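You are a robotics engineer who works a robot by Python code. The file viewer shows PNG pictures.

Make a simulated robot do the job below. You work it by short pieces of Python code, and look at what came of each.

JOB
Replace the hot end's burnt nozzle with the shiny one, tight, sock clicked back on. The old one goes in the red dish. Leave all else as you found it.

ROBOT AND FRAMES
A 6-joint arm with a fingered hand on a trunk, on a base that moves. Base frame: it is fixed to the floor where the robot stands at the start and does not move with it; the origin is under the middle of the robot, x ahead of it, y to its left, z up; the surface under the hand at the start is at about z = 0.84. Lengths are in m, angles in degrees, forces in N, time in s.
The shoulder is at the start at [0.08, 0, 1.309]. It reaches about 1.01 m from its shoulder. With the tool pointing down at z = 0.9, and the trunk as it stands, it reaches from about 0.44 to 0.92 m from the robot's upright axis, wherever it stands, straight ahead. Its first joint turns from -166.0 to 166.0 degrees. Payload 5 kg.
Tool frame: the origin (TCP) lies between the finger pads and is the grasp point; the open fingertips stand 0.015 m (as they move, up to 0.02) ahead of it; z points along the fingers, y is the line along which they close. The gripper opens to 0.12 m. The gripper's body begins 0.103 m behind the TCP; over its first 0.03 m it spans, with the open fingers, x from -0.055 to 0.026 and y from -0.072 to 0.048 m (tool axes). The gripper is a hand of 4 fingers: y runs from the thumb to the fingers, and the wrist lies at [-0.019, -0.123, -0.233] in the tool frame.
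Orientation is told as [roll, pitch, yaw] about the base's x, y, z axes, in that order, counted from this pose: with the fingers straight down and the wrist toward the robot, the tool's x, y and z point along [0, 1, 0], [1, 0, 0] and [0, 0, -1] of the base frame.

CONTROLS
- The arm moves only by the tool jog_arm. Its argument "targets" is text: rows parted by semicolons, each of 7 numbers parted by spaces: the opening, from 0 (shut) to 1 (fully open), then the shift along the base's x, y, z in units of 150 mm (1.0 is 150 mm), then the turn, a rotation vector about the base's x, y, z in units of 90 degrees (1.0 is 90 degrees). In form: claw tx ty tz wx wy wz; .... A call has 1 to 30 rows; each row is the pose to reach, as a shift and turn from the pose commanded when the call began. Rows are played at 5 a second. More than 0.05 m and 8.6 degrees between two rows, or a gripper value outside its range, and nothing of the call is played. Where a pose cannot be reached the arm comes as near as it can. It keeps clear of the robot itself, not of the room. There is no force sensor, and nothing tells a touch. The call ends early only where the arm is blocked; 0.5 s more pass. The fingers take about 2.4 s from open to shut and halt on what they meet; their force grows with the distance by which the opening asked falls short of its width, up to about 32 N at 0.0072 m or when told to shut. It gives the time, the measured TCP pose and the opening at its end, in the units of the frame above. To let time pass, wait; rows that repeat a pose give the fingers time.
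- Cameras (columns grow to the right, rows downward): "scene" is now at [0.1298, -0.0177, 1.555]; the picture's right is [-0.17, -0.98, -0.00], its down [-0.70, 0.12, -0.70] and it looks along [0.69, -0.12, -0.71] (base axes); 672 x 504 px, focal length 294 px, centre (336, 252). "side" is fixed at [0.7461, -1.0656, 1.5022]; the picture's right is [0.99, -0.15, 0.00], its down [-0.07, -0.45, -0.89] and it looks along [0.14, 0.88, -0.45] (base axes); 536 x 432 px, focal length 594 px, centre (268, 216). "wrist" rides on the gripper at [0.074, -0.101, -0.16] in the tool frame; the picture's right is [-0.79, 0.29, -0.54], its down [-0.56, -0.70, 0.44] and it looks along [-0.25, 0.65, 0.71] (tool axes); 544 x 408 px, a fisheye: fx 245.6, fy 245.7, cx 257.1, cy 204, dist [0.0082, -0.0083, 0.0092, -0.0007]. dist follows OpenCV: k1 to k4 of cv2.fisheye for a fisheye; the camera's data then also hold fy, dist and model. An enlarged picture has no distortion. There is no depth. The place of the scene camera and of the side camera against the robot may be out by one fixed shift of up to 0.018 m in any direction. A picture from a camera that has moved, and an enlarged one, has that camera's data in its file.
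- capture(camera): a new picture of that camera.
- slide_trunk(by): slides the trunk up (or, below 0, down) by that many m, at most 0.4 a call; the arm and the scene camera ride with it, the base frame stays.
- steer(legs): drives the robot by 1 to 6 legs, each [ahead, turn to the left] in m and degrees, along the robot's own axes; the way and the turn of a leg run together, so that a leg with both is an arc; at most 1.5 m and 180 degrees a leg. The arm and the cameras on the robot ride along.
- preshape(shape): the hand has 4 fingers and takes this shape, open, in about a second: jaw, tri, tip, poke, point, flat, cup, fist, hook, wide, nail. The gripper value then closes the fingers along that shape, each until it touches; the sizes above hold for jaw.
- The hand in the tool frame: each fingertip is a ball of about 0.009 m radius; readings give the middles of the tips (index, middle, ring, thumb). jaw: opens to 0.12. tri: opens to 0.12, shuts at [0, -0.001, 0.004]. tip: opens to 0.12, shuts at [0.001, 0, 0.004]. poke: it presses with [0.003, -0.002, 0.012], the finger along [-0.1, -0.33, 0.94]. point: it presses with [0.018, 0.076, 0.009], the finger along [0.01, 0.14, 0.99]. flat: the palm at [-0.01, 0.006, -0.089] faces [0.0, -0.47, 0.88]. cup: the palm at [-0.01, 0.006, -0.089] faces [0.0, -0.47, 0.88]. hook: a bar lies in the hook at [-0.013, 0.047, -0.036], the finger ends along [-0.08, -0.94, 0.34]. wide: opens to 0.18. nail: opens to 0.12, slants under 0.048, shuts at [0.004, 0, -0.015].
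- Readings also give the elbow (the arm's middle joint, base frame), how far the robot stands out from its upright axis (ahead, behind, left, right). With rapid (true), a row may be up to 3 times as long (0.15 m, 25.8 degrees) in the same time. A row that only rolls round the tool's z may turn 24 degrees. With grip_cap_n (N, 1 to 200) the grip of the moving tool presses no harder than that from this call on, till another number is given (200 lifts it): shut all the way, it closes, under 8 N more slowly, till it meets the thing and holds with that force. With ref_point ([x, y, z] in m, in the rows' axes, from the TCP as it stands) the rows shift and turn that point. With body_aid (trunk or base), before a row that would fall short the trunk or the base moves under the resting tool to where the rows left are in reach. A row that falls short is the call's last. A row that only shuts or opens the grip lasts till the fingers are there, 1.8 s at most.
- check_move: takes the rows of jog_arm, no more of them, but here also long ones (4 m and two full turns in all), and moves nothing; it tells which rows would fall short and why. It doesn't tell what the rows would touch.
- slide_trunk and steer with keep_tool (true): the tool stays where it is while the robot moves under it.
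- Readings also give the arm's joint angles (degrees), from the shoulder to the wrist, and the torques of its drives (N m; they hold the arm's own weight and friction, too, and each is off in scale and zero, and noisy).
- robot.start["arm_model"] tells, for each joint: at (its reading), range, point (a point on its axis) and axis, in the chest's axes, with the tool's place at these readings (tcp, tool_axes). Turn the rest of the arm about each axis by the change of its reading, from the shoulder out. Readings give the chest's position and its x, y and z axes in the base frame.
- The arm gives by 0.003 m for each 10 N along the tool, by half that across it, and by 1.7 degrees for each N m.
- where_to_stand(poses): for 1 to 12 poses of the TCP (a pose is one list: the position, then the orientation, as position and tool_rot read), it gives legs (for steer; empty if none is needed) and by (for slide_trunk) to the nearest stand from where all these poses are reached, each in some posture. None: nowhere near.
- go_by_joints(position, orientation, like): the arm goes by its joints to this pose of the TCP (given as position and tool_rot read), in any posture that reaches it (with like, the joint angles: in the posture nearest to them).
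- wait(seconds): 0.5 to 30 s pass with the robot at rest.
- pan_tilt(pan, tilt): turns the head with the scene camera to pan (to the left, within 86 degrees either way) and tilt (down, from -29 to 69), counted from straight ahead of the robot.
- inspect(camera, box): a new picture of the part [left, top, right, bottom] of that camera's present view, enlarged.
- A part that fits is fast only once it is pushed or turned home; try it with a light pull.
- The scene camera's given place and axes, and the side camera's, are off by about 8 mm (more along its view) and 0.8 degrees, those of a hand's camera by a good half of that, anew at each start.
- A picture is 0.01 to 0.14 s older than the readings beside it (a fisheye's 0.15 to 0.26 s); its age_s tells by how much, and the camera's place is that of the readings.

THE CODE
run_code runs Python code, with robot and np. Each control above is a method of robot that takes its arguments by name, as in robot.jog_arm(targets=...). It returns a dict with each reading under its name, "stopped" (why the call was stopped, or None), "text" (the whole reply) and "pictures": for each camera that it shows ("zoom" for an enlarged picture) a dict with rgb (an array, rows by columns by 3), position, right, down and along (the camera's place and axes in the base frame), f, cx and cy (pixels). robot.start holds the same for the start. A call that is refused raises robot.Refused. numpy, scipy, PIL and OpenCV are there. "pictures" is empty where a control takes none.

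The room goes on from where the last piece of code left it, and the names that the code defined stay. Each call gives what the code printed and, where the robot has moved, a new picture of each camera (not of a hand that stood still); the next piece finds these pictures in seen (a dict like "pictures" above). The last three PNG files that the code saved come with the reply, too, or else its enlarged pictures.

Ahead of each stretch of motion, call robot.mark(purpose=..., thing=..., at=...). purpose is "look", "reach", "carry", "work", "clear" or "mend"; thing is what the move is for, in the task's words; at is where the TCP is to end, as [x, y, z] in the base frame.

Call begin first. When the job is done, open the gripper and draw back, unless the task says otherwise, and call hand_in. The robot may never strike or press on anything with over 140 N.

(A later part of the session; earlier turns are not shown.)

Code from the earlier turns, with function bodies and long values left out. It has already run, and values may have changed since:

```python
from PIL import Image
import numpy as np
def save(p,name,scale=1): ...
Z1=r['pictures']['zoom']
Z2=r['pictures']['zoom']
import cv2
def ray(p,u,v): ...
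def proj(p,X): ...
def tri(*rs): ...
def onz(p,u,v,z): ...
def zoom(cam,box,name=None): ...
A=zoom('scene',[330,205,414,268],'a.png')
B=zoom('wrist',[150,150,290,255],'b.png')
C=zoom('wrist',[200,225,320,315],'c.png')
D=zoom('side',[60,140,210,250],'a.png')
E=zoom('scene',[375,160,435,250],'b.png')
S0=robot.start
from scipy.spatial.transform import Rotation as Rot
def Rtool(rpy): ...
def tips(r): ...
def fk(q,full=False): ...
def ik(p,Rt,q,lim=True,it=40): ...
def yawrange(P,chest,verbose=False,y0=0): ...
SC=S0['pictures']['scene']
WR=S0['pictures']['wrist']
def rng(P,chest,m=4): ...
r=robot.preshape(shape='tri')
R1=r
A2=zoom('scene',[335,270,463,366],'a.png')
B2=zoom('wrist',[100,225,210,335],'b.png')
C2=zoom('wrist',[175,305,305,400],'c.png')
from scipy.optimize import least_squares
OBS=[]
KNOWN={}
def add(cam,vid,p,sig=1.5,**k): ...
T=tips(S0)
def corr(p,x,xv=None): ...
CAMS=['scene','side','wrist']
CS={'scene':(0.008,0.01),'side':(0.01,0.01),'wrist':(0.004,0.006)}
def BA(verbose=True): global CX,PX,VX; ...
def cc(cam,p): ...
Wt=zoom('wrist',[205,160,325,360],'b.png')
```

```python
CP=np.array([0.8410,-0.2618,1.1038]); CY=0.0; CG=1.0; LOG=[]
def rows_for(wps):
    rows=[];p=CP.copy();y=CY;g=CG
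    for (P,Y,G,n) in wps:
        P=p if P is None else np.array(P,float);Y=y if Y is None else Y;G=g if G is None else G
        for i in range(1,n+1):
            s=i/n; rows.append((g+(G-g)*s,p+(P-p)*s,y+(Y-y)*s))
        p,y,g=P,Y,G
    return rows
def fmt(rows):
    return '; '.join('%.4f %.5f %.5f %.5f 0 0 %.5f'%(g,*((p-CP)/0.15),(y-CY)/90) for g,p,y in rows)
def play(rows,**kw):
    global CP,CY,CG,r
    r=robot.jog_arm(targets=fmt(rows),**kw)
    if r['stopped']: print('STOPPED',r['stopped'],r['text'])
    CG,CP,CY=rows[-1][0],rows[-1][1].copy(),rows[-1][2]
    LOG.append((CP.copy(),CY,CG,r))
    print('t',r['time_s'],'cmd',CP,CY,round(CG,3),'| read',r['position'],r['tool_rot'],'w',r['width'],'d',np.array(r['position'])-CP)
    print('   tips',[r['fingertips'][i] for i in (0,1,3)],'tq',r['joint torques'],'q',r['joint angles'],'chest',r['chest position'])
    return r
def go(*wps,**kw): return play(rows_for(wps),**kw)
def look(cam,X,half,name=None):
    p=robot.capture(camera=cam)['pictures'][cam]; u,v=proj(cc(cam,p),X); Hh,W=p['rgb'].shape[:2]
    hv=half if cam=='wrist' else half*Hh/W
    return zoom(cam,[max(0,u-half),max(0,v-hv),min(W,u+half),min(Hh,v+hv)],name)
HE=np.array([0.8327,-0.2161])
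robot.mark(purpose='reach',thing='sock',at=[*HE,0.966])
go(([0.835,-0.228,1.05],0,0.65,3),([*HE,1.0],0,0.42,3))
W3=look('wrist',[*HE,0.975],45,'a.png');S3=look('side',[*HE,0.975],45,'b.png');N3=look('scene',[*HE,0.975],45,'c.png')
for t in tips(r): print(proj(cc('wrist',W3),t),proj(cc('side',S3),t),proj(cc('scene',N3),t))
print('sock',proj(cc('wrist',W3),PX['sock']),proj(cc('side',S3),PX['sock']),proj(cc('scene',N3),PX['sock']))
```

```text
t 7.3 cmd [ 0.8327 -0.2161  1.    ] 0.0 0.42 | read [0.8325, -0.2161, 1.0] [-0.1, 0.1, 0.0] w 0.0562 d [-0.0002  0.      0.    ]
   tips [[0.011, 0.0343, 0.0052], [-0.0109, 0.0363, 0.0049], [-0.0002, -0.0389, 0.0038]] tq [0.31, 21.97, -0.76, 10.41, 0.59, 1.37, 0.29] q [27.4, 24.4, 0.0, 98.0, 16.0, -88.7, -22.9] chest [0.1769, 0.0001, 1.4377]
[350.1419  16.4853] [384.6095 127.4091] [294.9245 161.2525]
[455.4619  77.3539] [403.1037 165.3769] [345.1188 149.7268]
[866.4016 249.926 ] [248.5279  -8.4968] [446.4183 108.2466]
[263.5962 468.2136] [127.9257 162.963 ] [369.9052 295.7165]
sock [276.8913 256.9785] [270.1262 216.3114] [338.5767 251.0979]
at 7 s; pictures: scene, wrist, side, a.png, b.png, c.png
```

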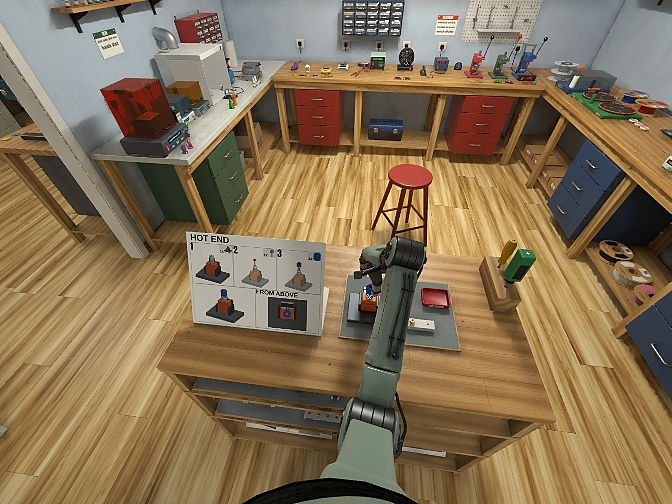

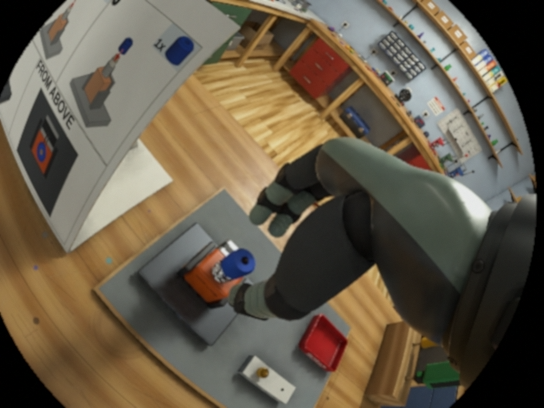

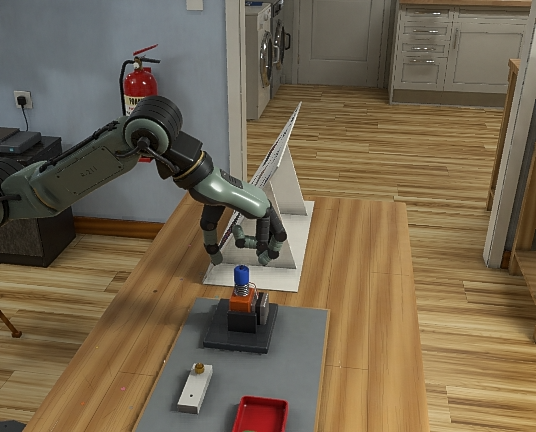

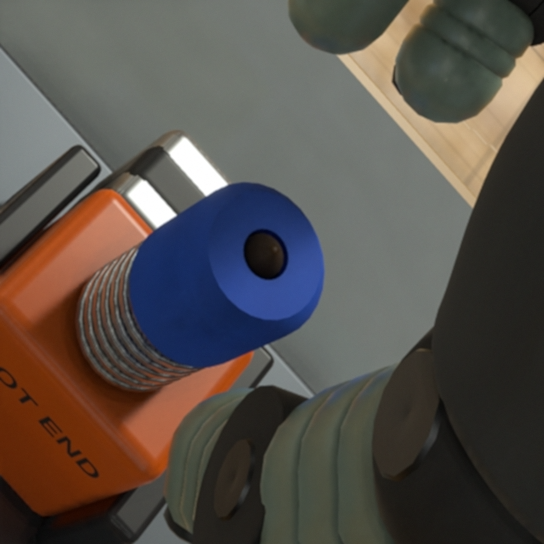

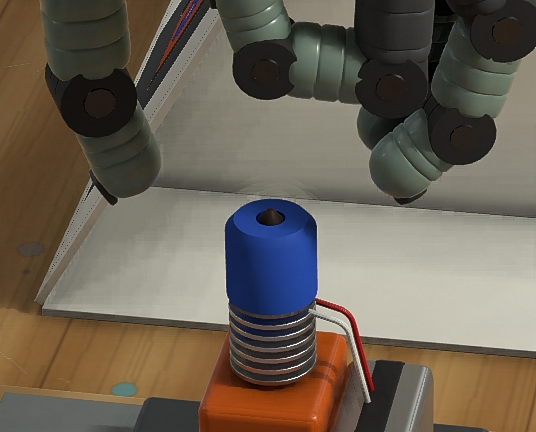

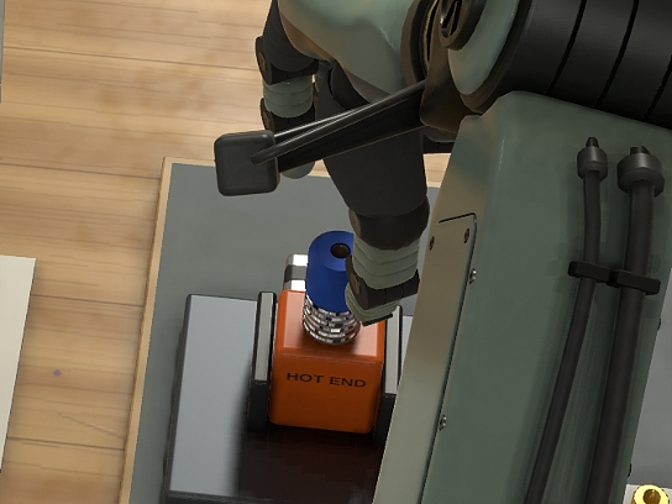

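```python
T=tips(r);KNOWN.update(u0=T[0],u1=T[1],u3=T[3])
add('wrist',3,W3,sock=(266,254),sig=1.5); add('wrist',3,W3,u1=(447,72),sig=4)
add('side',0,S3,sock=(271,217),sig=1.5); add('side',0,S3,u1=(401,167),u3=(129,165),sig=3)
add('scene',3,N3,sock=(340,250),pl_fl=(187,295),mat_fl=(163,157),sig=1.5)
W3b=zoom('wrist',[125,180,315,408],'a.png')
for n in ['pl_nl','pl_nr','pl_fl','blk_fl','blk_nl','blk_nr','blk_fr','hole','new','mat_fl']: print(n,proj(cc('wrist',W3b),PX[n]))
W3c=zoom('wrist',[230,310,360,408],'b.png')
for n in ['blk_fl','blk_nl','blk_nr','blk_fr','hole','new']: print(n,proj(cc('wrist',W3c),PX[n]))
N3b=zoom('scene',[395,275,475,345],'c.png')
for n in ['blk_fl','blk_nl','blk_nr','blk_fr','hole','new']: print(n,proj(cc('scene',N3b),PX[n]))
```

```text
pl_nl [159.7041 166.8479]
pl_nr [289.624  306.2619]
pl_fl [272.3667  75.1021]
blk_fl [369.6781 326.1932]
blk_nl [345.6518 369.6128]
blk_nr [434.71   464.5842]
blk_fr [452.3339 415.6282]
hole [424.905  419.5743]
new [387.3983 370.4505]
mat_fl [318.7111  14.3096]
blk_fl [103.8696 189.5666]
blk_nl [ 59.696 269.396]
blk_nr [223.4345 444.0062]
blk_fr [255.8369 353.9978]
hole [205.4073 361.253 ]
new [136.4492 270.9361]
blk_fl [120.9663 309.2457]
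blk_nl [122.7337 368.5589]
blk_nr [334.55   390.2423]
blk_fr [328.1766 330.1754]
hole [284.6374 355.5925]
new [172.0943 327.2359]
at 7 s; pictures: a.png, b.png, c.png
```

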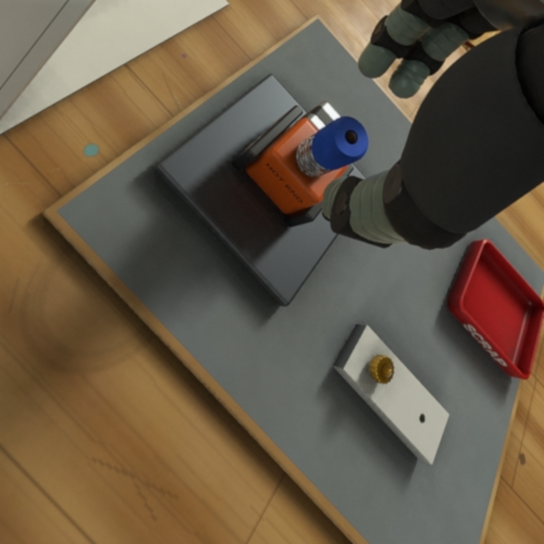

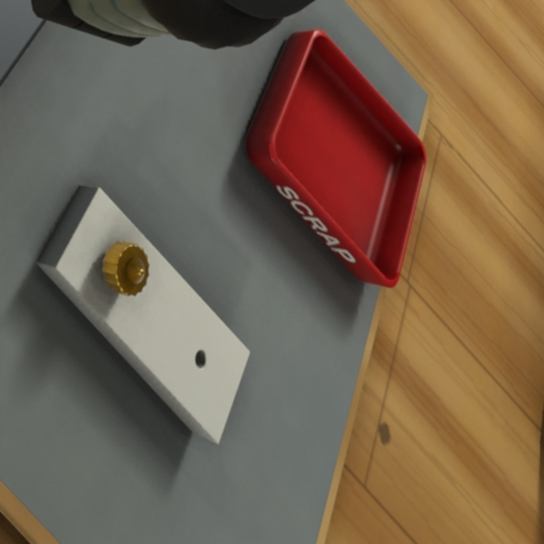

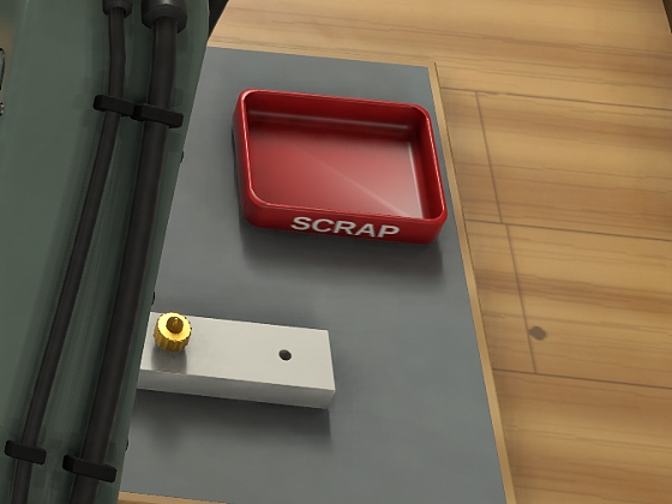

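```python
add('wrist',3,W3b,pl_nl=(159,166),pl_nr=(287,304),pl_fl=(271,74),mat_fl=(317,16),sig=1.2)
add('wrist',3,W3c,blk_fl=(99,187),blk_nl=(55,267),blk_nr=(219,443),blk_fr=(250,351),hole=(201,358),new=(132,268),sig=1.3)
add('scene',3,N3b,blk_nr=(334,390),blk_fr=(328,330),hole=(285,355),new=(173,327),sig=1.3)
BA()
print('dish',[onz(cc('scene',N3b),u,v,0.866) for u,v in [(240,88),(430,105),(449,223),(250,204)]])
print('dish',[onz(cc('wrist',W3c),u,v,0.866) for u,v in [(318,27),(430,152),(398,290),(268,163)]])
print('block bottom',tri(ray(cc('wrist',W3c),38,263),(PX['blk_nl'],np.array([0,0,1.]))), tri(ray(cc('scene',N3b),328,408),(PX['blk_nr'],np.array([0,0,1.]))))
```

```text
rms 0.41491419001017865
scene [-0.0037  0.0025  0.0033  0.0014  0.0046  0.0075]
side [-0.0011  0.0012  0.0054  0.0056  0.0016 -0.0006]
wrist [ 0.0009  0.0007 -0.0046 -0.     -0.0106 -0.0035]
blk_fl [ 0.7719 -0.3232  0.8659] [0.0009 0.001  0.0011]
blk_fr [ 0.7447 -0.4088  0.8665] [0.001  0.0011 0.0013]
blk_nl [ 0.7437 -0.314   0.8654] [0.0009 0.001  0.0011]
blk_nr [ 0.7167 -0.3999  0.8659] [0.0011 0.0011 0.0013]
hole [ 0.7366 -0.3854  0.8663] [0.001  0.0011 0.0012]
mat_fl [ 1.0026 -0.1815  0.8462] [0.004  0.0014 0.0045]
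new [ 0.7518 -0.3371  0.8792] [0.0009 0.001  0.0011]
pl_fl [ 0.9037 -0.1714  0.8631] [0.0011 0.001  0.0015]
pl_fr [ 0.8643 -0.2931  0.865 ] [0.0011 0.001  0.0014]
pl_nl [ 0.8002 -0.1398  0.8649] [0.001  0.001  0.0014]
pl_nr [ 0.7622 -0.2598  0.8656] [0.0009 0.001  0.0013]
sock [ 0.8327 -0.216   0.975 ] [0.0006 0.0006 0.0007]
dish [array([ 0.8792, -0.4227,  0.866 ]), array([ 0.8526, -0.5087,  0.866 ]), array([ 0.7877, -0.487 ,  0.866 ]), array([ 0.8143, -0.4012,  0.866 ])]
dish [array([ 0.8782, -0.4248,  0.866 ]), array([ 0.8511, -0.5104,  0.866 ]), array([ 0.7875, -0.4899,  0.866 ]), array([ 0.8089, -0.4041,  0.866 ])]
block bottom (array([ 0.7436, -0.314 ,  0.8509]), [0.00010446075802431182, 0.00010446075802408583]) (array([ 0.7165, -0.4001,  0.8513]), [0.0002627153270109995, 0.00026271532701087206])
at 7 s; pictures: none, as the robot has not moved
```

```python
HE=PX['sock'][:2].copy()
go(([*HE,0.975],0,0.36,2),([*HE,0.966],0,0.33,1),(None,None,0.0,1),grip_cap_n=22)
W4=look('wrist',[*HE,0.965],45,'a.png');S4=look('side',[*HE,0.965],45,'b.png')
print(proj(cc('wrist',W4),PX['sock']),proj(cc('side',S4),PX['sock']))
```

```text
t 10.0 cmd [ 0.8327 -0.216   0.966 ] 0.0 0.0 | read [0.8324, -0.2163, 0.9648] [-0.1, 0.0, 0.0] w 0.0172 d [-0.0003 -0.0003 -0.0012]
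   tips [[0.0105, 0.0174, 0.0046], [-0.0124, 0.0171, 0.0029], [0.0012, -0.017, 0.0031]] tq [0.5, 21.55, -0.68, 11.4, 0.95, 1.96, 0.16] q [27.4, 22.4, 0.0, 94.8, 16.2, -83.8, -24.3] chest [0.1767, 0.0001, 1.4377]
[306.3742 235.7373] [264.4954 184.642 ]
at 10 s; pictures: scene, wrist, side, a.png, b.png
```

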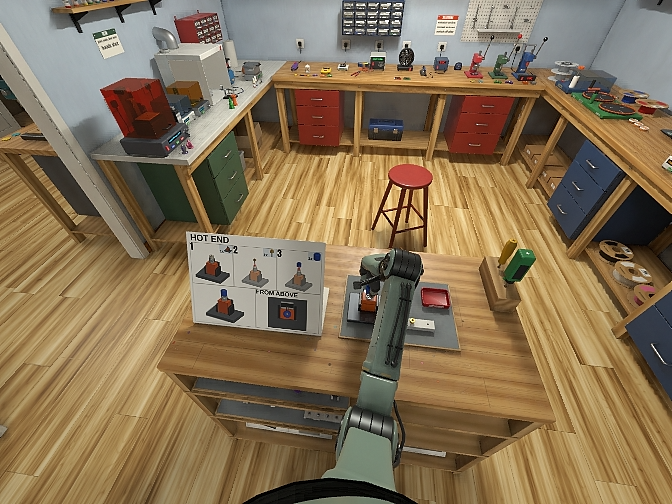

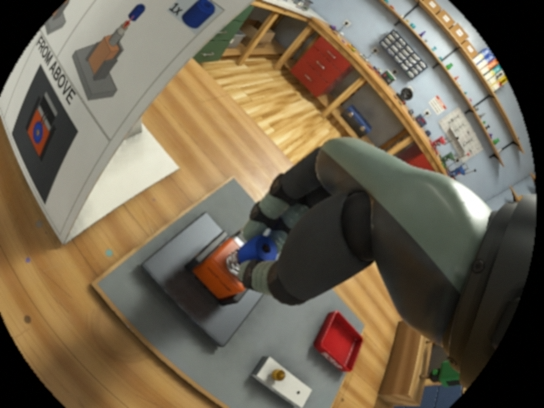

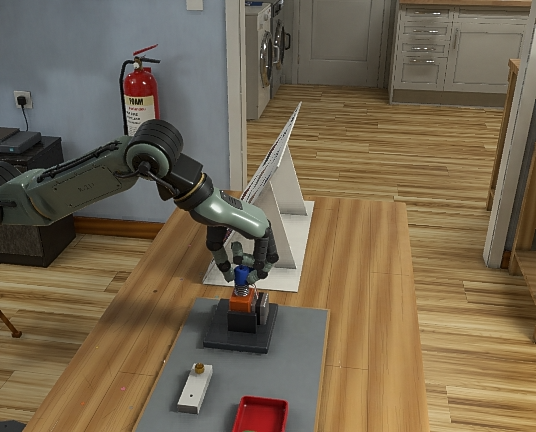

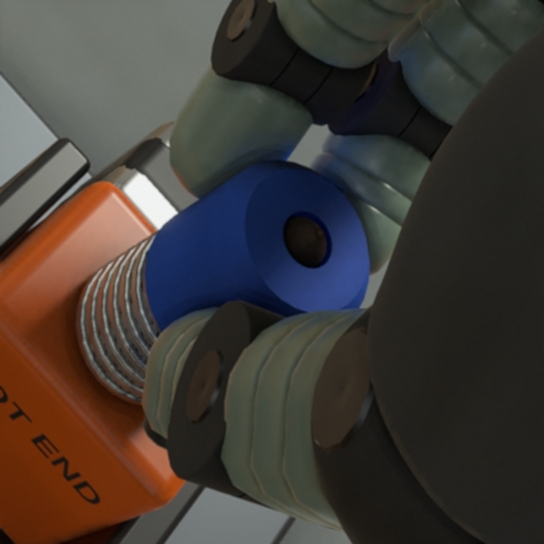

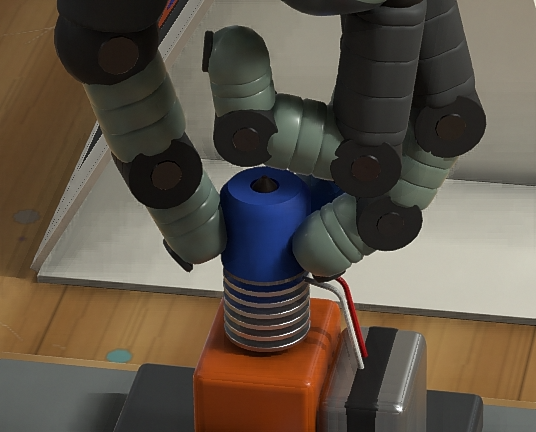

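```python
robot.mark(purpose='work',thing='sock',at=[*HE,1.005])
go(([*HE,0.972],0,0,3),([*HE,0.981],0,0,2))
W5=look('wrist',[*HE,0.965],45,'a.png');S5=look('side',[*HE,0.965],45,'b.png')
```

```text
t 11.5 cmd [ 0.8327 -0.216   0.981 ] 0.0 0.0 | read [0.8336, -0.2159, 0.9813] [-0.1, -0.1, 0.0] w 0.0166 d [0.0009 0.0001 0.0003]
   tips [[0.0107, 0.0174, 0.0051], [-0.0112, 0.0182, 0.0037], [0.0012, -0.017, 0.0031]] tq [0.63, 20.56, -0.29, 10.37, 0.63, 1.18, 0.34] q [27.4, 23.4, 0.0, 96.2, 16.1, -85.9, -23.7] chest [0.1768, 0.0001, 1.4377]
at 12 s; pictures: scene, wrist, side, a.png, b.png
```

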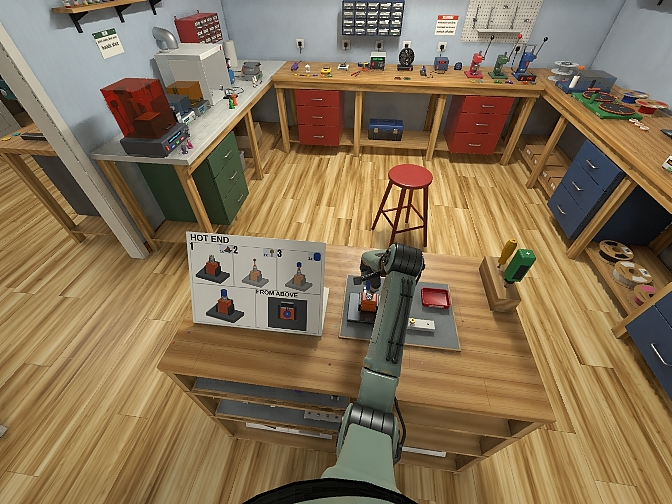

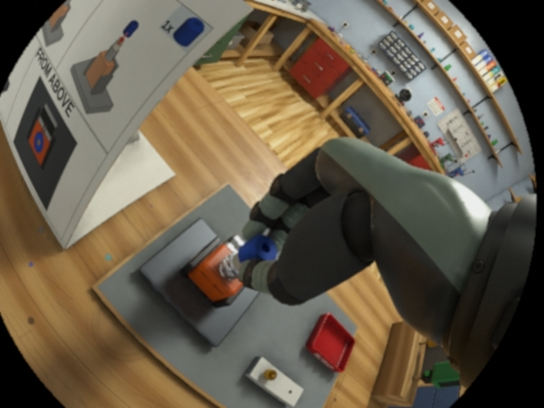

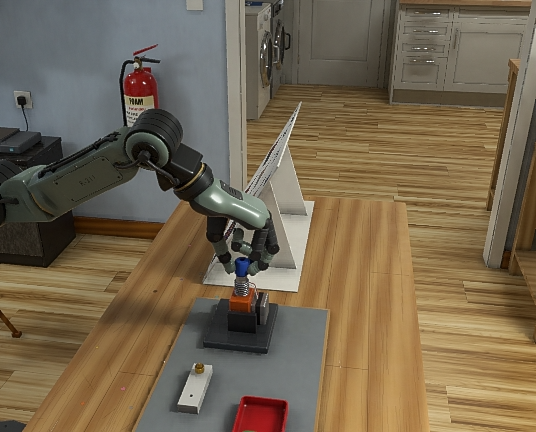

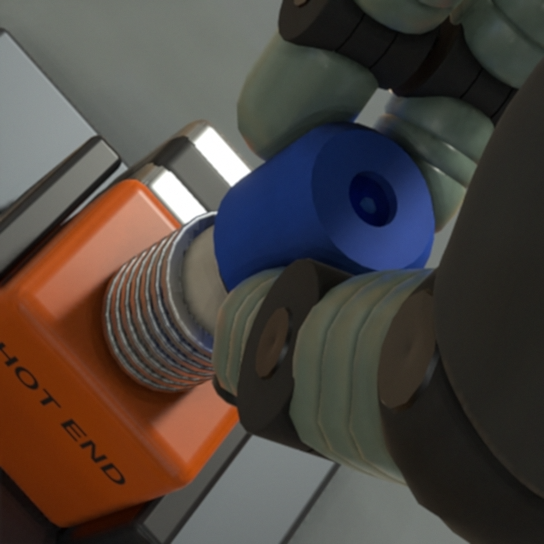

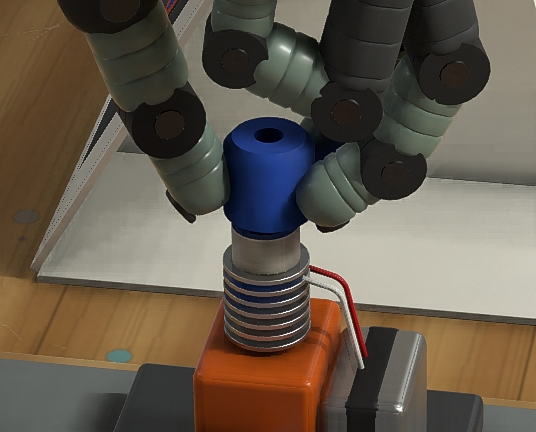

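```python
PK=np.array([0.848,-0.35])
robot.mark(purpose='carry',thing='sock',at=[*PK,0.868])
go(([*HE,1.005],0,0,2),([0.835,-0.24,1.012],0,0,1),([0.843,-0.31,0.985],0,0,2),([*PK,0.92],0,0,2),([*PK,0.885],0,0,1),([*PK,0.870],0,0,2))
W6=look('wrist',[*PK,0.865],45,'a.png');S6=look('side',[*PK,0.875],40,'b.png');S6b=look('side',[*HE,0.96],25,'c.png')
print(proj(cc('side',S6),[*PK,0.851]),proj(cc('side',S6),[*PK,0.854]),proj(cc('side',S6),[*PK,0.879]))
```

```text
t 13.9 cmd [ 0.848 -0.35   0.87 ] 0.0 0.0 | read [0.8492, -0.3499, 0.8705] [0.0, 0.0, 0.0] w 0.0158 d [0.0012 0.0001 0.0005]
   tips [[0.0118, 0.0171, 0.0046], [-0.0112, 0.0182, 0.0037], [0.0012, -0.017, 0.0031]] tq [1.02, 23.57, 0.28, 11.66, 1.03, 1.06, 0.27] q [38.2, 33.3, 0.0, 60.5, 24.2, -65.2, -42.8] chest [0.1769, -0.0002, 1.4377]
[269.8886 294.3358] [269.8497 284.5485] [269.5215 201.8743]
at 14 s; pictures: scene, wrist, side, a.png, b.png, c.png
```

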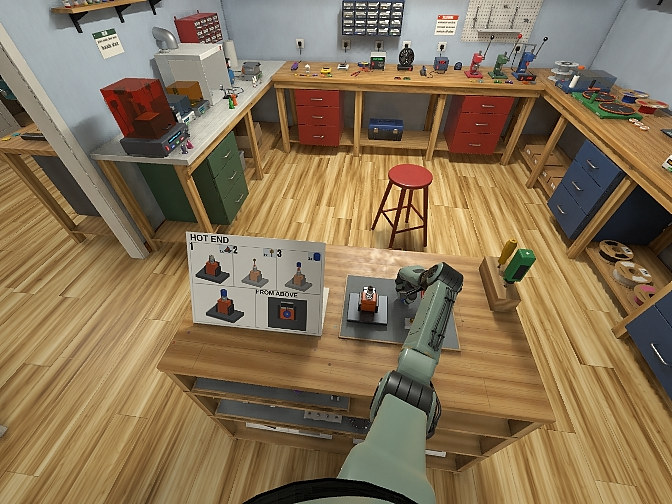

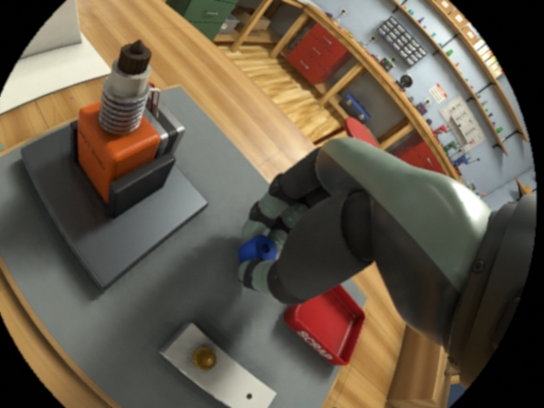

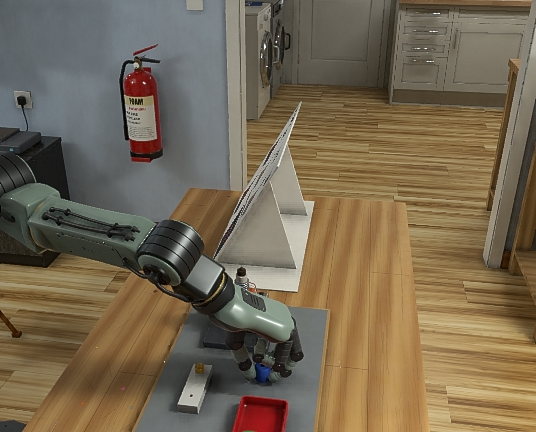

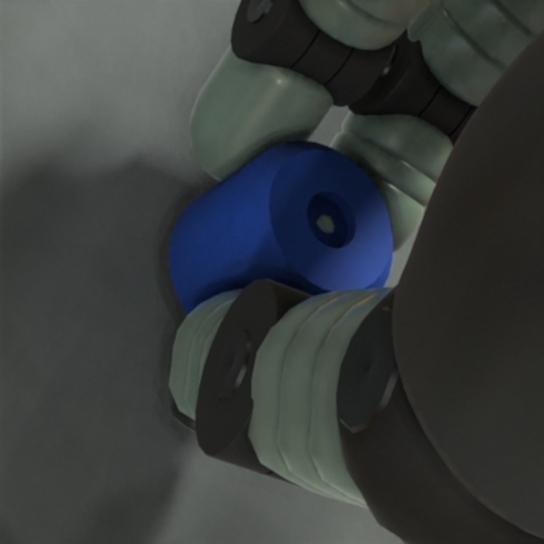

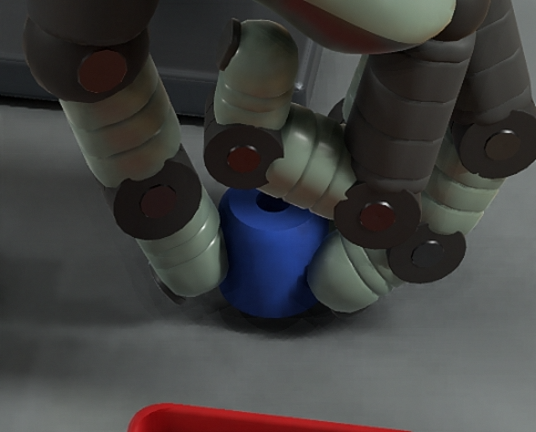

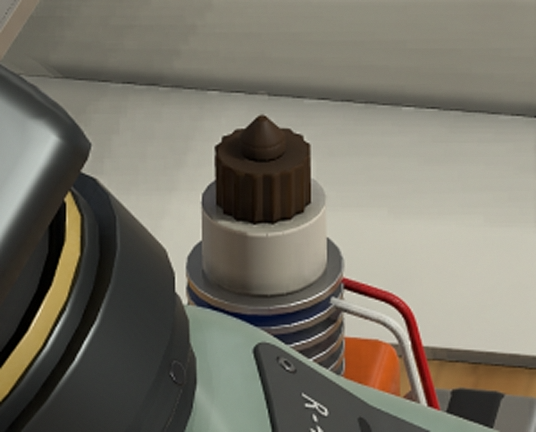

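```python
W6n=zoom('wrist',[95,25,175,105],'a.png'); N6n=look('scene',[*HE,0.96],16,'b.png'); W6c=zoom('wrist',[150,310,290,408])
for z in (0.95,0.96,0.97,0.976): print(z,proj(cc('wrist',W6n),[*HE,z]),proj(cc('scene',N6n),[*HE,z]),proj(cc('side',S6b),[*HE,z]))
go(([*PK,0.867],0,0,1))
robot.mark(purpose='clear',thing='sock',at=[*PK,0.90])
go((None,0,0.3,1))
W7=look('wrist',[*PK,0.865],45,'c.png')
```

```text
0.95 [302.4802 436.9901] [330.4247 280.925 ] [264.5553 267.807 ]
0.96 [308.7901 362.4377] [334.5432 249.1714] [263.3702 214.0674]
0.97 [316.1282 275.7368] [338.727  216.9142] [262.1745 159.8436]
0.976 [321.1345 216.5862] [341.2693 197.3131] [261.4518 127.0742]
t 14.5 cmd [ 0.848 -0.35   0.867] 0.0 0.0 | read [0.8476, -0.3502, 0.8667] [-0.1, 0.0, 0.0] w 0.0158 d [-0.0004 -0.0002 -0.0003]
   tips [[0.0118, 0.0171, 0.0046], [-0.0112, 0.0182, 0.0037], [0.0012, -0.017, 0.0031]] tq [0.06, 23.8, -0.05, 10.77, 1.05, 1.04, 0.1] q [38.2, 33.3, 0.0, 59.9, 24.3, -64.6, -43.1] chest [0.1769, -0.0001, 1.4377]
t 16.1 cmd [ 0.848 -0.35   0.867] 0.0 0.3 | read [0.8475, -0.3502, 0.8668] [-0.1, 0.0, 0.0] w 0.0375 d [-0.0005 -0.0002 -0.0002]
   tips [[0.0111, 0.0269, 0.0055], [-0.0108, 0.027, 0.005], [-0.001, -0.0284, 0.0029]] tq [0.2, 24.6, 0.16, 10.65, 0.98, 0.84, 0.33] q [38.2, 33.3, 0.0, 59.9, 24.3, -64.6, -43.1] chest [0.1768, 0.0, 1.4377]
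at 16 s; pictures: scene, wrist, side, a.png, b.png, c.png
```

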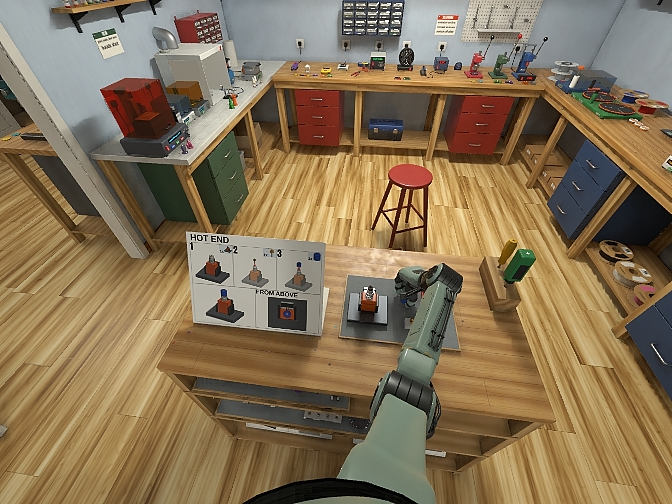

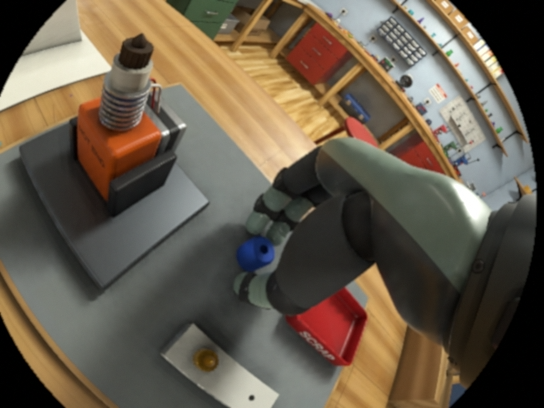

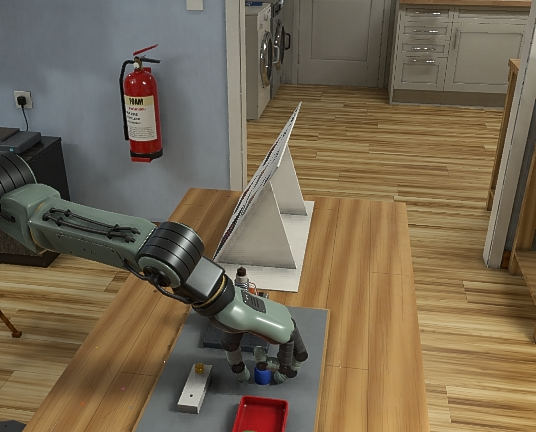

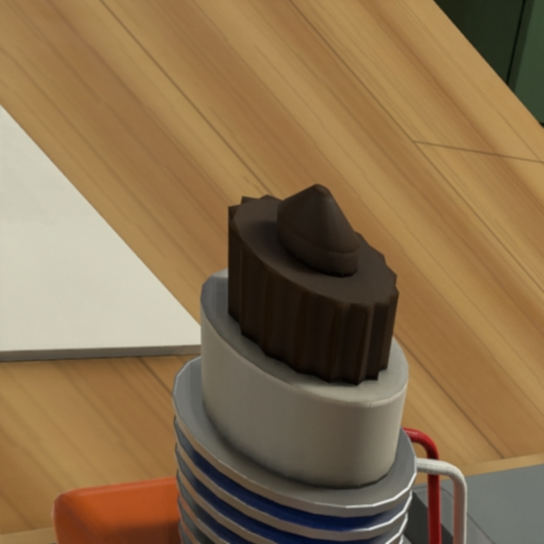

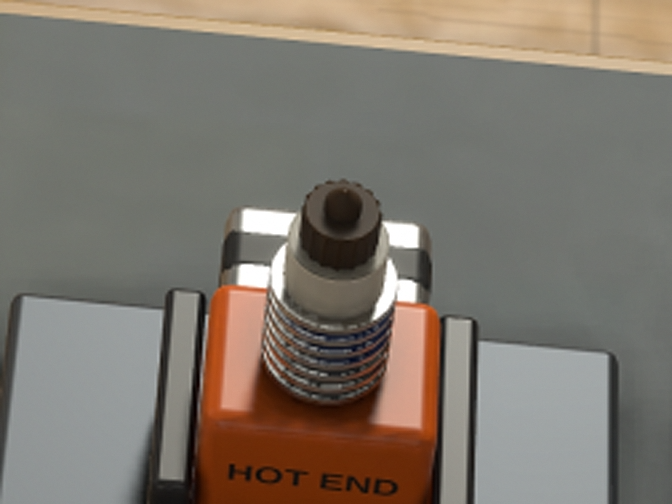

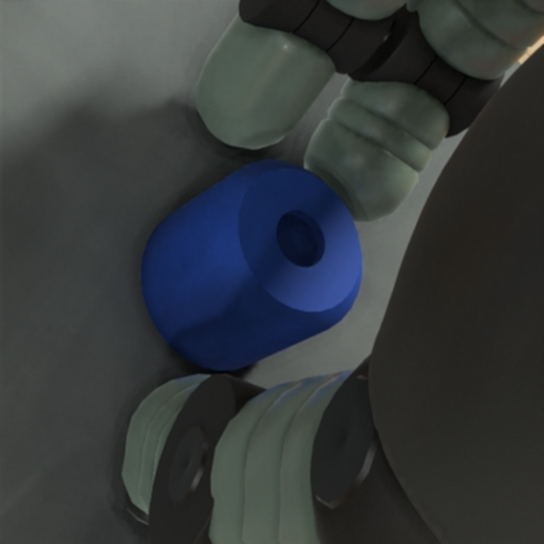

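```python
add('wrist',6,W6n,otip=(319,184),sig=2.5); add('side',0,S6b,otip=(262,115),sig=1.5); add('scene',6,N6n,otip=(344,186),sig=3)
add('wrist',1,WR,card=(221,54),sig=1);add('scene',1,SC,card=(314,170),sig=1);add('scene',2,R1['pictures']['scene'] if 'scene' in R1['pictures'] else seen['scene'],card=(325,242),sig=1)
add('wrist',3,LOG[0][3]['pictures']['wrist'],card=(240,24),sig=1)
save(W6c,'a.png')
for n in ['blk_fl','blk_nl','blk_nr','blk_fr','hole','new']: print(n,proj(cc('wrist',W6c),PX[n]))
BA()
CH=np.array([0.1768,0,1.4377])
yawrange([*HE,0.973],CH,True,y0=0)
for y in (-60,-70,-80,-90):
    c=np.array([*HE,0.973])+Rtool([0,0,y])@np.array([0.074,-0.101,-0.16]); print(y,c,np.linalg.norm(c-PX['card']))
```

```text
Traceback (most recent call last):
  File "code18", line 3, in <module>
    add('wrist',3,LOG[0][3]['pictures']['wrist'],card=(240,24),sig=1)
                  ~~~~~~~~~~~~~~~~~~~~~^^^^^^^^^
KeyError: 'wrist'
at 16 s; pictures: none, as the robot has not moved
```

```python
def fullof(z):
    p=dict(WR);p.update({k:z[k] for k in ('position','right','down','along')});return p
OBS[:]=[o for o in OBS if not (o[3]=='card' and o[0]=='scene' and o[1]==2)]
p=dict(SC);p.update({k:A2[k] for k in ('position','right','down','along')})
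add('scene',2,p,card=(325,242),sig=1)
add('wrist',3,fullof(W3),card=(240,24),sig=1);add('wrist',2,fullof(B2),card=(146,97),sig=1)
save(W6c,'a.png')
for n in ['blk_fl','blk_nl','blk_nr','blk_fr','hole','new']: print(n,proj(cc('wrist',W6c),PX[n]))
BA()
CH=np.array([0.1768,0,1.4377])
yawrange([*HE,0.973],CH,True,y0=0)
for y in (-60,-70,-80,-90):
    c=np.array([*HE,0.973])+Rtool([0,0,y])@np.array([0.074,-0.101,-0.16]); print(y,c,np.linalg.norm(c-PX['card']))
```

```text
blk_fl [222.5208  78.459 ]
blk_nl [107.8529 212.8587]
blk_nr [421.8169 544.7342]
blk_fr [491.9895 369.5386]
hole [396.2773 384.5604]
new [255.5378 216.047 ]
rms 0.4264116097062651
scene [-0.0023  0.0024  0.0046  0.0013  0.0033  0.0086]
side [-0.0006  0.0015  0.0057  0.006   0.0011 -0.0019]
wrist [ 0.0013  0.0009 -0.0039  0.0005 -0.0119 -0.0027]
blk_fl [ 0.7722 -0.3229  0.8658] [0.0008 0.0009 0.0011]
blk_fr [ 0.7451 -0.4084  0.8661] [0.0009 0.0011 0.0012]
blk_nl [ 0.7441 -0.3138  0.8652] [0.0008 0.0009 0.0011]
blk_nr [ 0.7171 -0.3995  0.8656] [0.0009 0.0011 0.0012]
card [ 0.9119 -0.0943  1.1083] [0.0025 0.0011 0.0016]
hole [ 0.737 -0.385  0.866] [0.0009 0.001  0.0012]
mat_fl [ 1.0022 -0.1813  0.8468] [0.004  0.0013 0.0044]
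new [ 0.7521 -0.3368  0.879 ] [0.0008 0.0009 0.0011]
otip [ 0.8329 -0.2162  0.9785] [0.0006 0.0011 0.0008]
pl_fl [ 0.9037 -0.1713  0.8634] [0.0011 0.0009 0.0015]
pl_fr [ 0.8645 -0.2928  0.865 ] [0.001  0.001  0.0014]
pl_nl [ 0.8004 -0.1398  0.8651] [0.0009 0.0009 0.0014]
pl_nr [ 0.7625 -0.2596  0.8656] [0.0008 0.0009 0.0013]
sock [ 0.8328 -0.2159  0.9751] [0.0006 0.0006 0.0007]
-170 False [  14.   66.   13.  -16. -113.  154.]
-160 False [  13.   57.   32.  -22. -120.  141.]
-150 False [  12.   52.   42.  -28. -121.  130.]
-140 False [  11.   48.   51.  -32. -120.  118.]
-130 False [  10.   44.   59.  -36. -118.  107.]
-120 False [   9.   40.   66.  -38. -115.   97.]
-110 True [   9.   36.   72.  -39. -112.   87.]
-100 True [   9.   33.   78.  -39. -108.   77.]
-90 True [  10.   30.   84.  -38. -103.   68.]
-80 True [ 10.  27.  88. -35. -99.  59.]
-70 True [ 12.  25.  92. -31. -95.  49.]
-60 True [ 13.  23.  95. -26. -91.  40.]
-50 True [ 16.  21.  98. -20. -88.  30.]
-40 True [ 18.  21.  99. -13. -85.  19.]
-30 True [ 20.  20. 100.  -6. -83.   8.]
-20 True [ 23.  21.  99.   2. -83.  -3.]
-10 True [ 25.  21.  98.   9. -83. -13.]
0 True [ 27.  23.  96.  16. -85. -24.]
10 True [ 29.  25.  93.  22. -87. -34.]
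20 True [ 31.  27.  89.  28. -90. -44.]
30 True [ 32.  30.  84.  32. -94. -54.]
40 True [ 32.  33.  79.  35. -97. -63.]
50 True [  32.   36.   73.   37. -101.  -72.]
60 True [  32.   40.   66.   38. -104.  -82.]
70 True [  31.   43.   59.   38. -107.  -91.]
80 True [  31.   47.   52.   37. -110. -101.]
90 True [  30.   52.   43.   34. -111. -112.]
100 True [  28.   57.   33.   31. -112. -123.]
110 True [  27.   67.   12.   25. -106. -136.]
120 False [  26.   74.   -5.   20. -101. -148.]
-60 [ 0.8463 -0.0915  1.133 ] 0.07010621810720825
-70 [ 0.8677 -0.0957  1.133 ] 0.050605153912837986
-80 [ 0.8881 -0.1036  1.133 ] 0.035554888527103146
-90 [ 0.9067 -0.115   1.133 ] 0.03262035920672827
at 16 s; pictures: a.png
```

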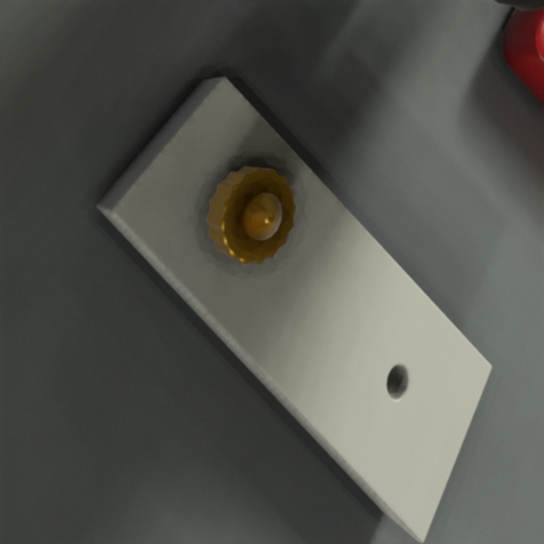

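```python
add('wrist',6,W6c,blk_fl=(226,76),blk_nl=(109,212),blk_fr=(492,368),hole=(398,381),new=(258,215),sig=1.5)
BA(False); print(PX['otip'],PX['sock'],PX['new'])
HE=(PX['otip'][:2]+PX['sock'][:2])/2
robot.mark(purpose='reach',thing='burnt nozzle',at=[*HE,0.973])
go(([*PK,0.90],0,0.3,1),([0.846,-0.335,0.965],-16,0.3,2),([0.840,-0.28,1.008],-40,0.26,3),([*HE,1.005],-62,0.22,3),([*HE,0.99],-70,0.2,1),([*HE,0.976],-70,0.2,2))
W8=look('wrist',[*HE,0.968],30,'a.png');S8=look('side',[*HE,0.968],25,'b.png');N8=look('scene',[*HE,0.968],25,'c.png')
for t in list(tips(r)[[0,1,3]])+[PX['otip']]: print(proj(cc('wrist',W8),t),proj(cc('side',S8),t),proj(cc('scene',N8),t))
```

```text
[ 0.833  -0.2154  0.978 ] [ 0.8328 -0.216   0.9752] [ 0.7523 -0.3372  0.879 ]
t 19.0 cmd [ 0.8329 -0.2157  0.976 ] -70.0 0.2 | read [0.8337, -0.2152, 0.9764] [-0.3, -0.1, -70.0] w 0.0235 d [0.0008 0.0005 0.0004]
   tips [[0.0121, 0.0207, 0.0052], [-0.0114, 0.0213, 0.0057], [0.0005, -0.0223, 0.0035]] tq [0.65, 20.51, -0.01, 10.24, -0.95, 1.03, 0.19] q [11.6, 25.3, 0.0, 92.1, -31.2, -95.1, 49.3] chest [0.177, 0.0001, 1.4377]
[254.0868  35.7751] [407.1877 236.7014] [379.7859 172.078 ]
[422.6539 147.9624] [272.9746 279.7708] [441.6426 240.8793]
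[220.5111 442.0072] [217.7276 119.072 ] [255.5817 276.9088]
[328.2445 237.4156] [272.5832 157.6819] [341.0379 226.9032]
at 19 s; pictures: scene, wrist, side, a.png, b.png, c.png
```

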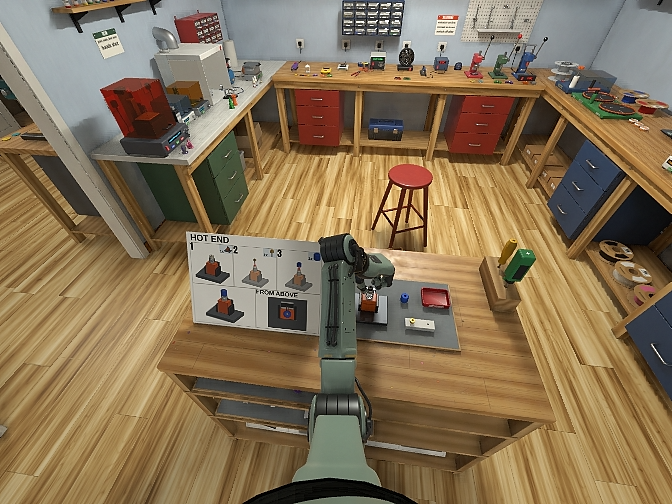

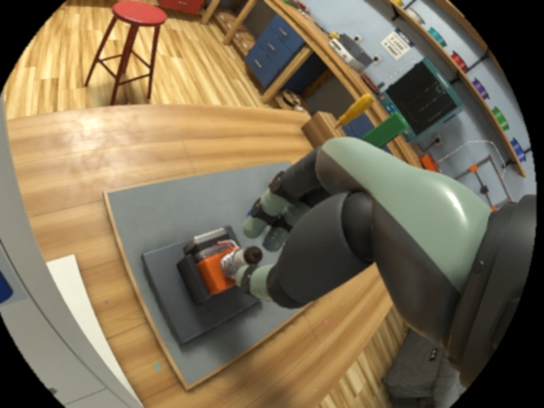

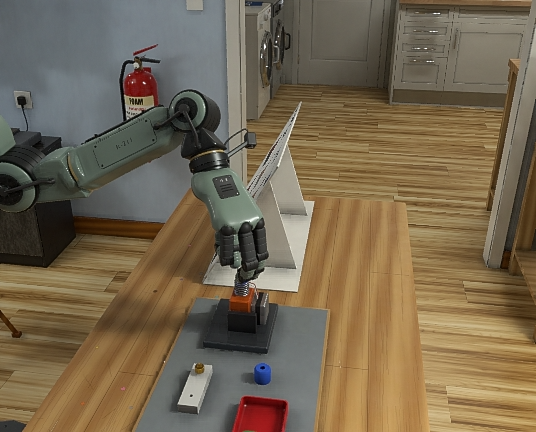

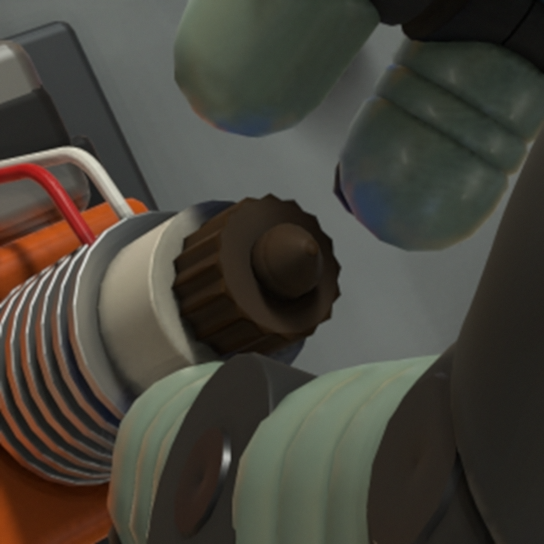

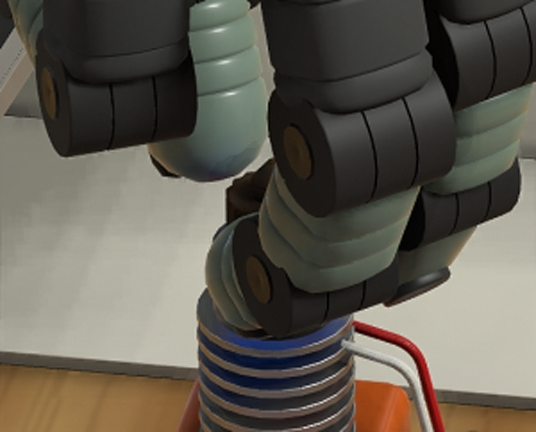

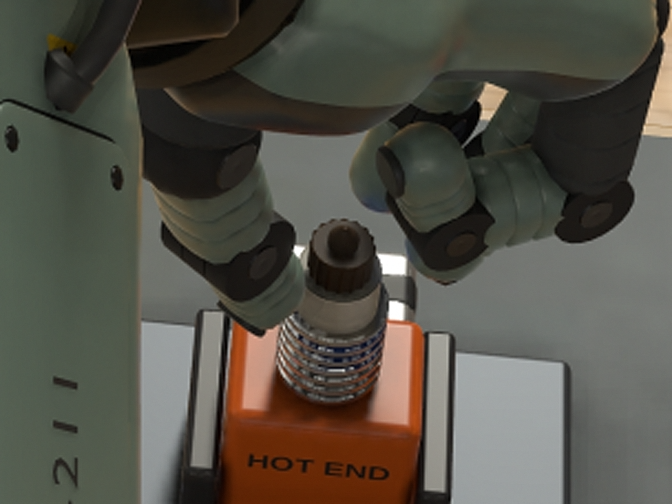

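```python
VW=[(W3,[0.8327,-0.2161,1.0],0),(W4,[0.8327,-0.216,0.966],0),(W5,[0.8327,-0.216,0.981],0),(W6,[*PK,0.87],0),(W7,[*PK,0.867],0),(W8,CP.copy(),-70),(B2,[0.8410,-0.2618,1.1038],0)]
for p,P,y in VW:
    Rt=Rtool([0,0,y]);Rm=np.array([p['right'],p['down'],p['along']]).T
    print(Rt.T@(p['position']-P),Rot.from_matrix(Rt.T@Rm).as_rotvec(degrees=True))
for i in range(3):
    p=robot.capture(camera='wrist');print(p['pictures']['wrist']['position'],p['pictures']['wrist']['along'],p.get('position'))
W8b=zoom('wrist',[90,170,290,400],'a.png')
for n in ['pl_nl','pl_nr','pl_fl','pl_fr','mat_fl']: print(n,proj(cc('wrist',W8b),PX[n]))
im=cv2.resize(W8['rgb'][170:370,160:360],None,fx=4,fy=4,interpolation=cv2.INTER_CUBIC); im=np.clip((im/255.)**0.55*255*1.3,0,255).astype(np.uint8); Image.fromarray(im).save('b.png')
```

```text
[ 0.0753 -0.1009 -0.16  ] [-34.7877  47.9841 140.6254]
[ 0.0731 -0.1014 -0.1584] [-34.6691  48.0746 140.5531]
[ 0.0738 -0.1002 -0.1596] [-34.9284  48.0799 140.6323]
[ 0.0736 -0.1002 -0.1601] [-34.7559  48.0731 140.5466]
[ 0.0742 -0.1015 -0.16  ] [-34.8397  48.0339 140.6068]
[ 0.075  -0.1029 -0.1597] [-35.0568  48.1312 140.4756]
[ 0.0736 -0.1009 -0.1616] [-34.7849  47.9663 140.5602]
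[ 0.8682 -0.0934  1.1357] [-0.015  -0.7015 -0.7125] None
[ 0.8682 -0.0934  1.1357] [-0.015  -0.7015 -0.7125] None
[ 0.8682 -0.0934  1.1357] [-0.015  -0.7015 -0.7125] None
pl_nl [319.8497 302.0581]
pl_nr [460.1733 206.6304]
pl_fl [257.6402 143.4506]
pl_fr [406.8772  93.2325]
mat_fl [178.8099  37.3653]
at 19 s; pictures: a.png, b.png
```

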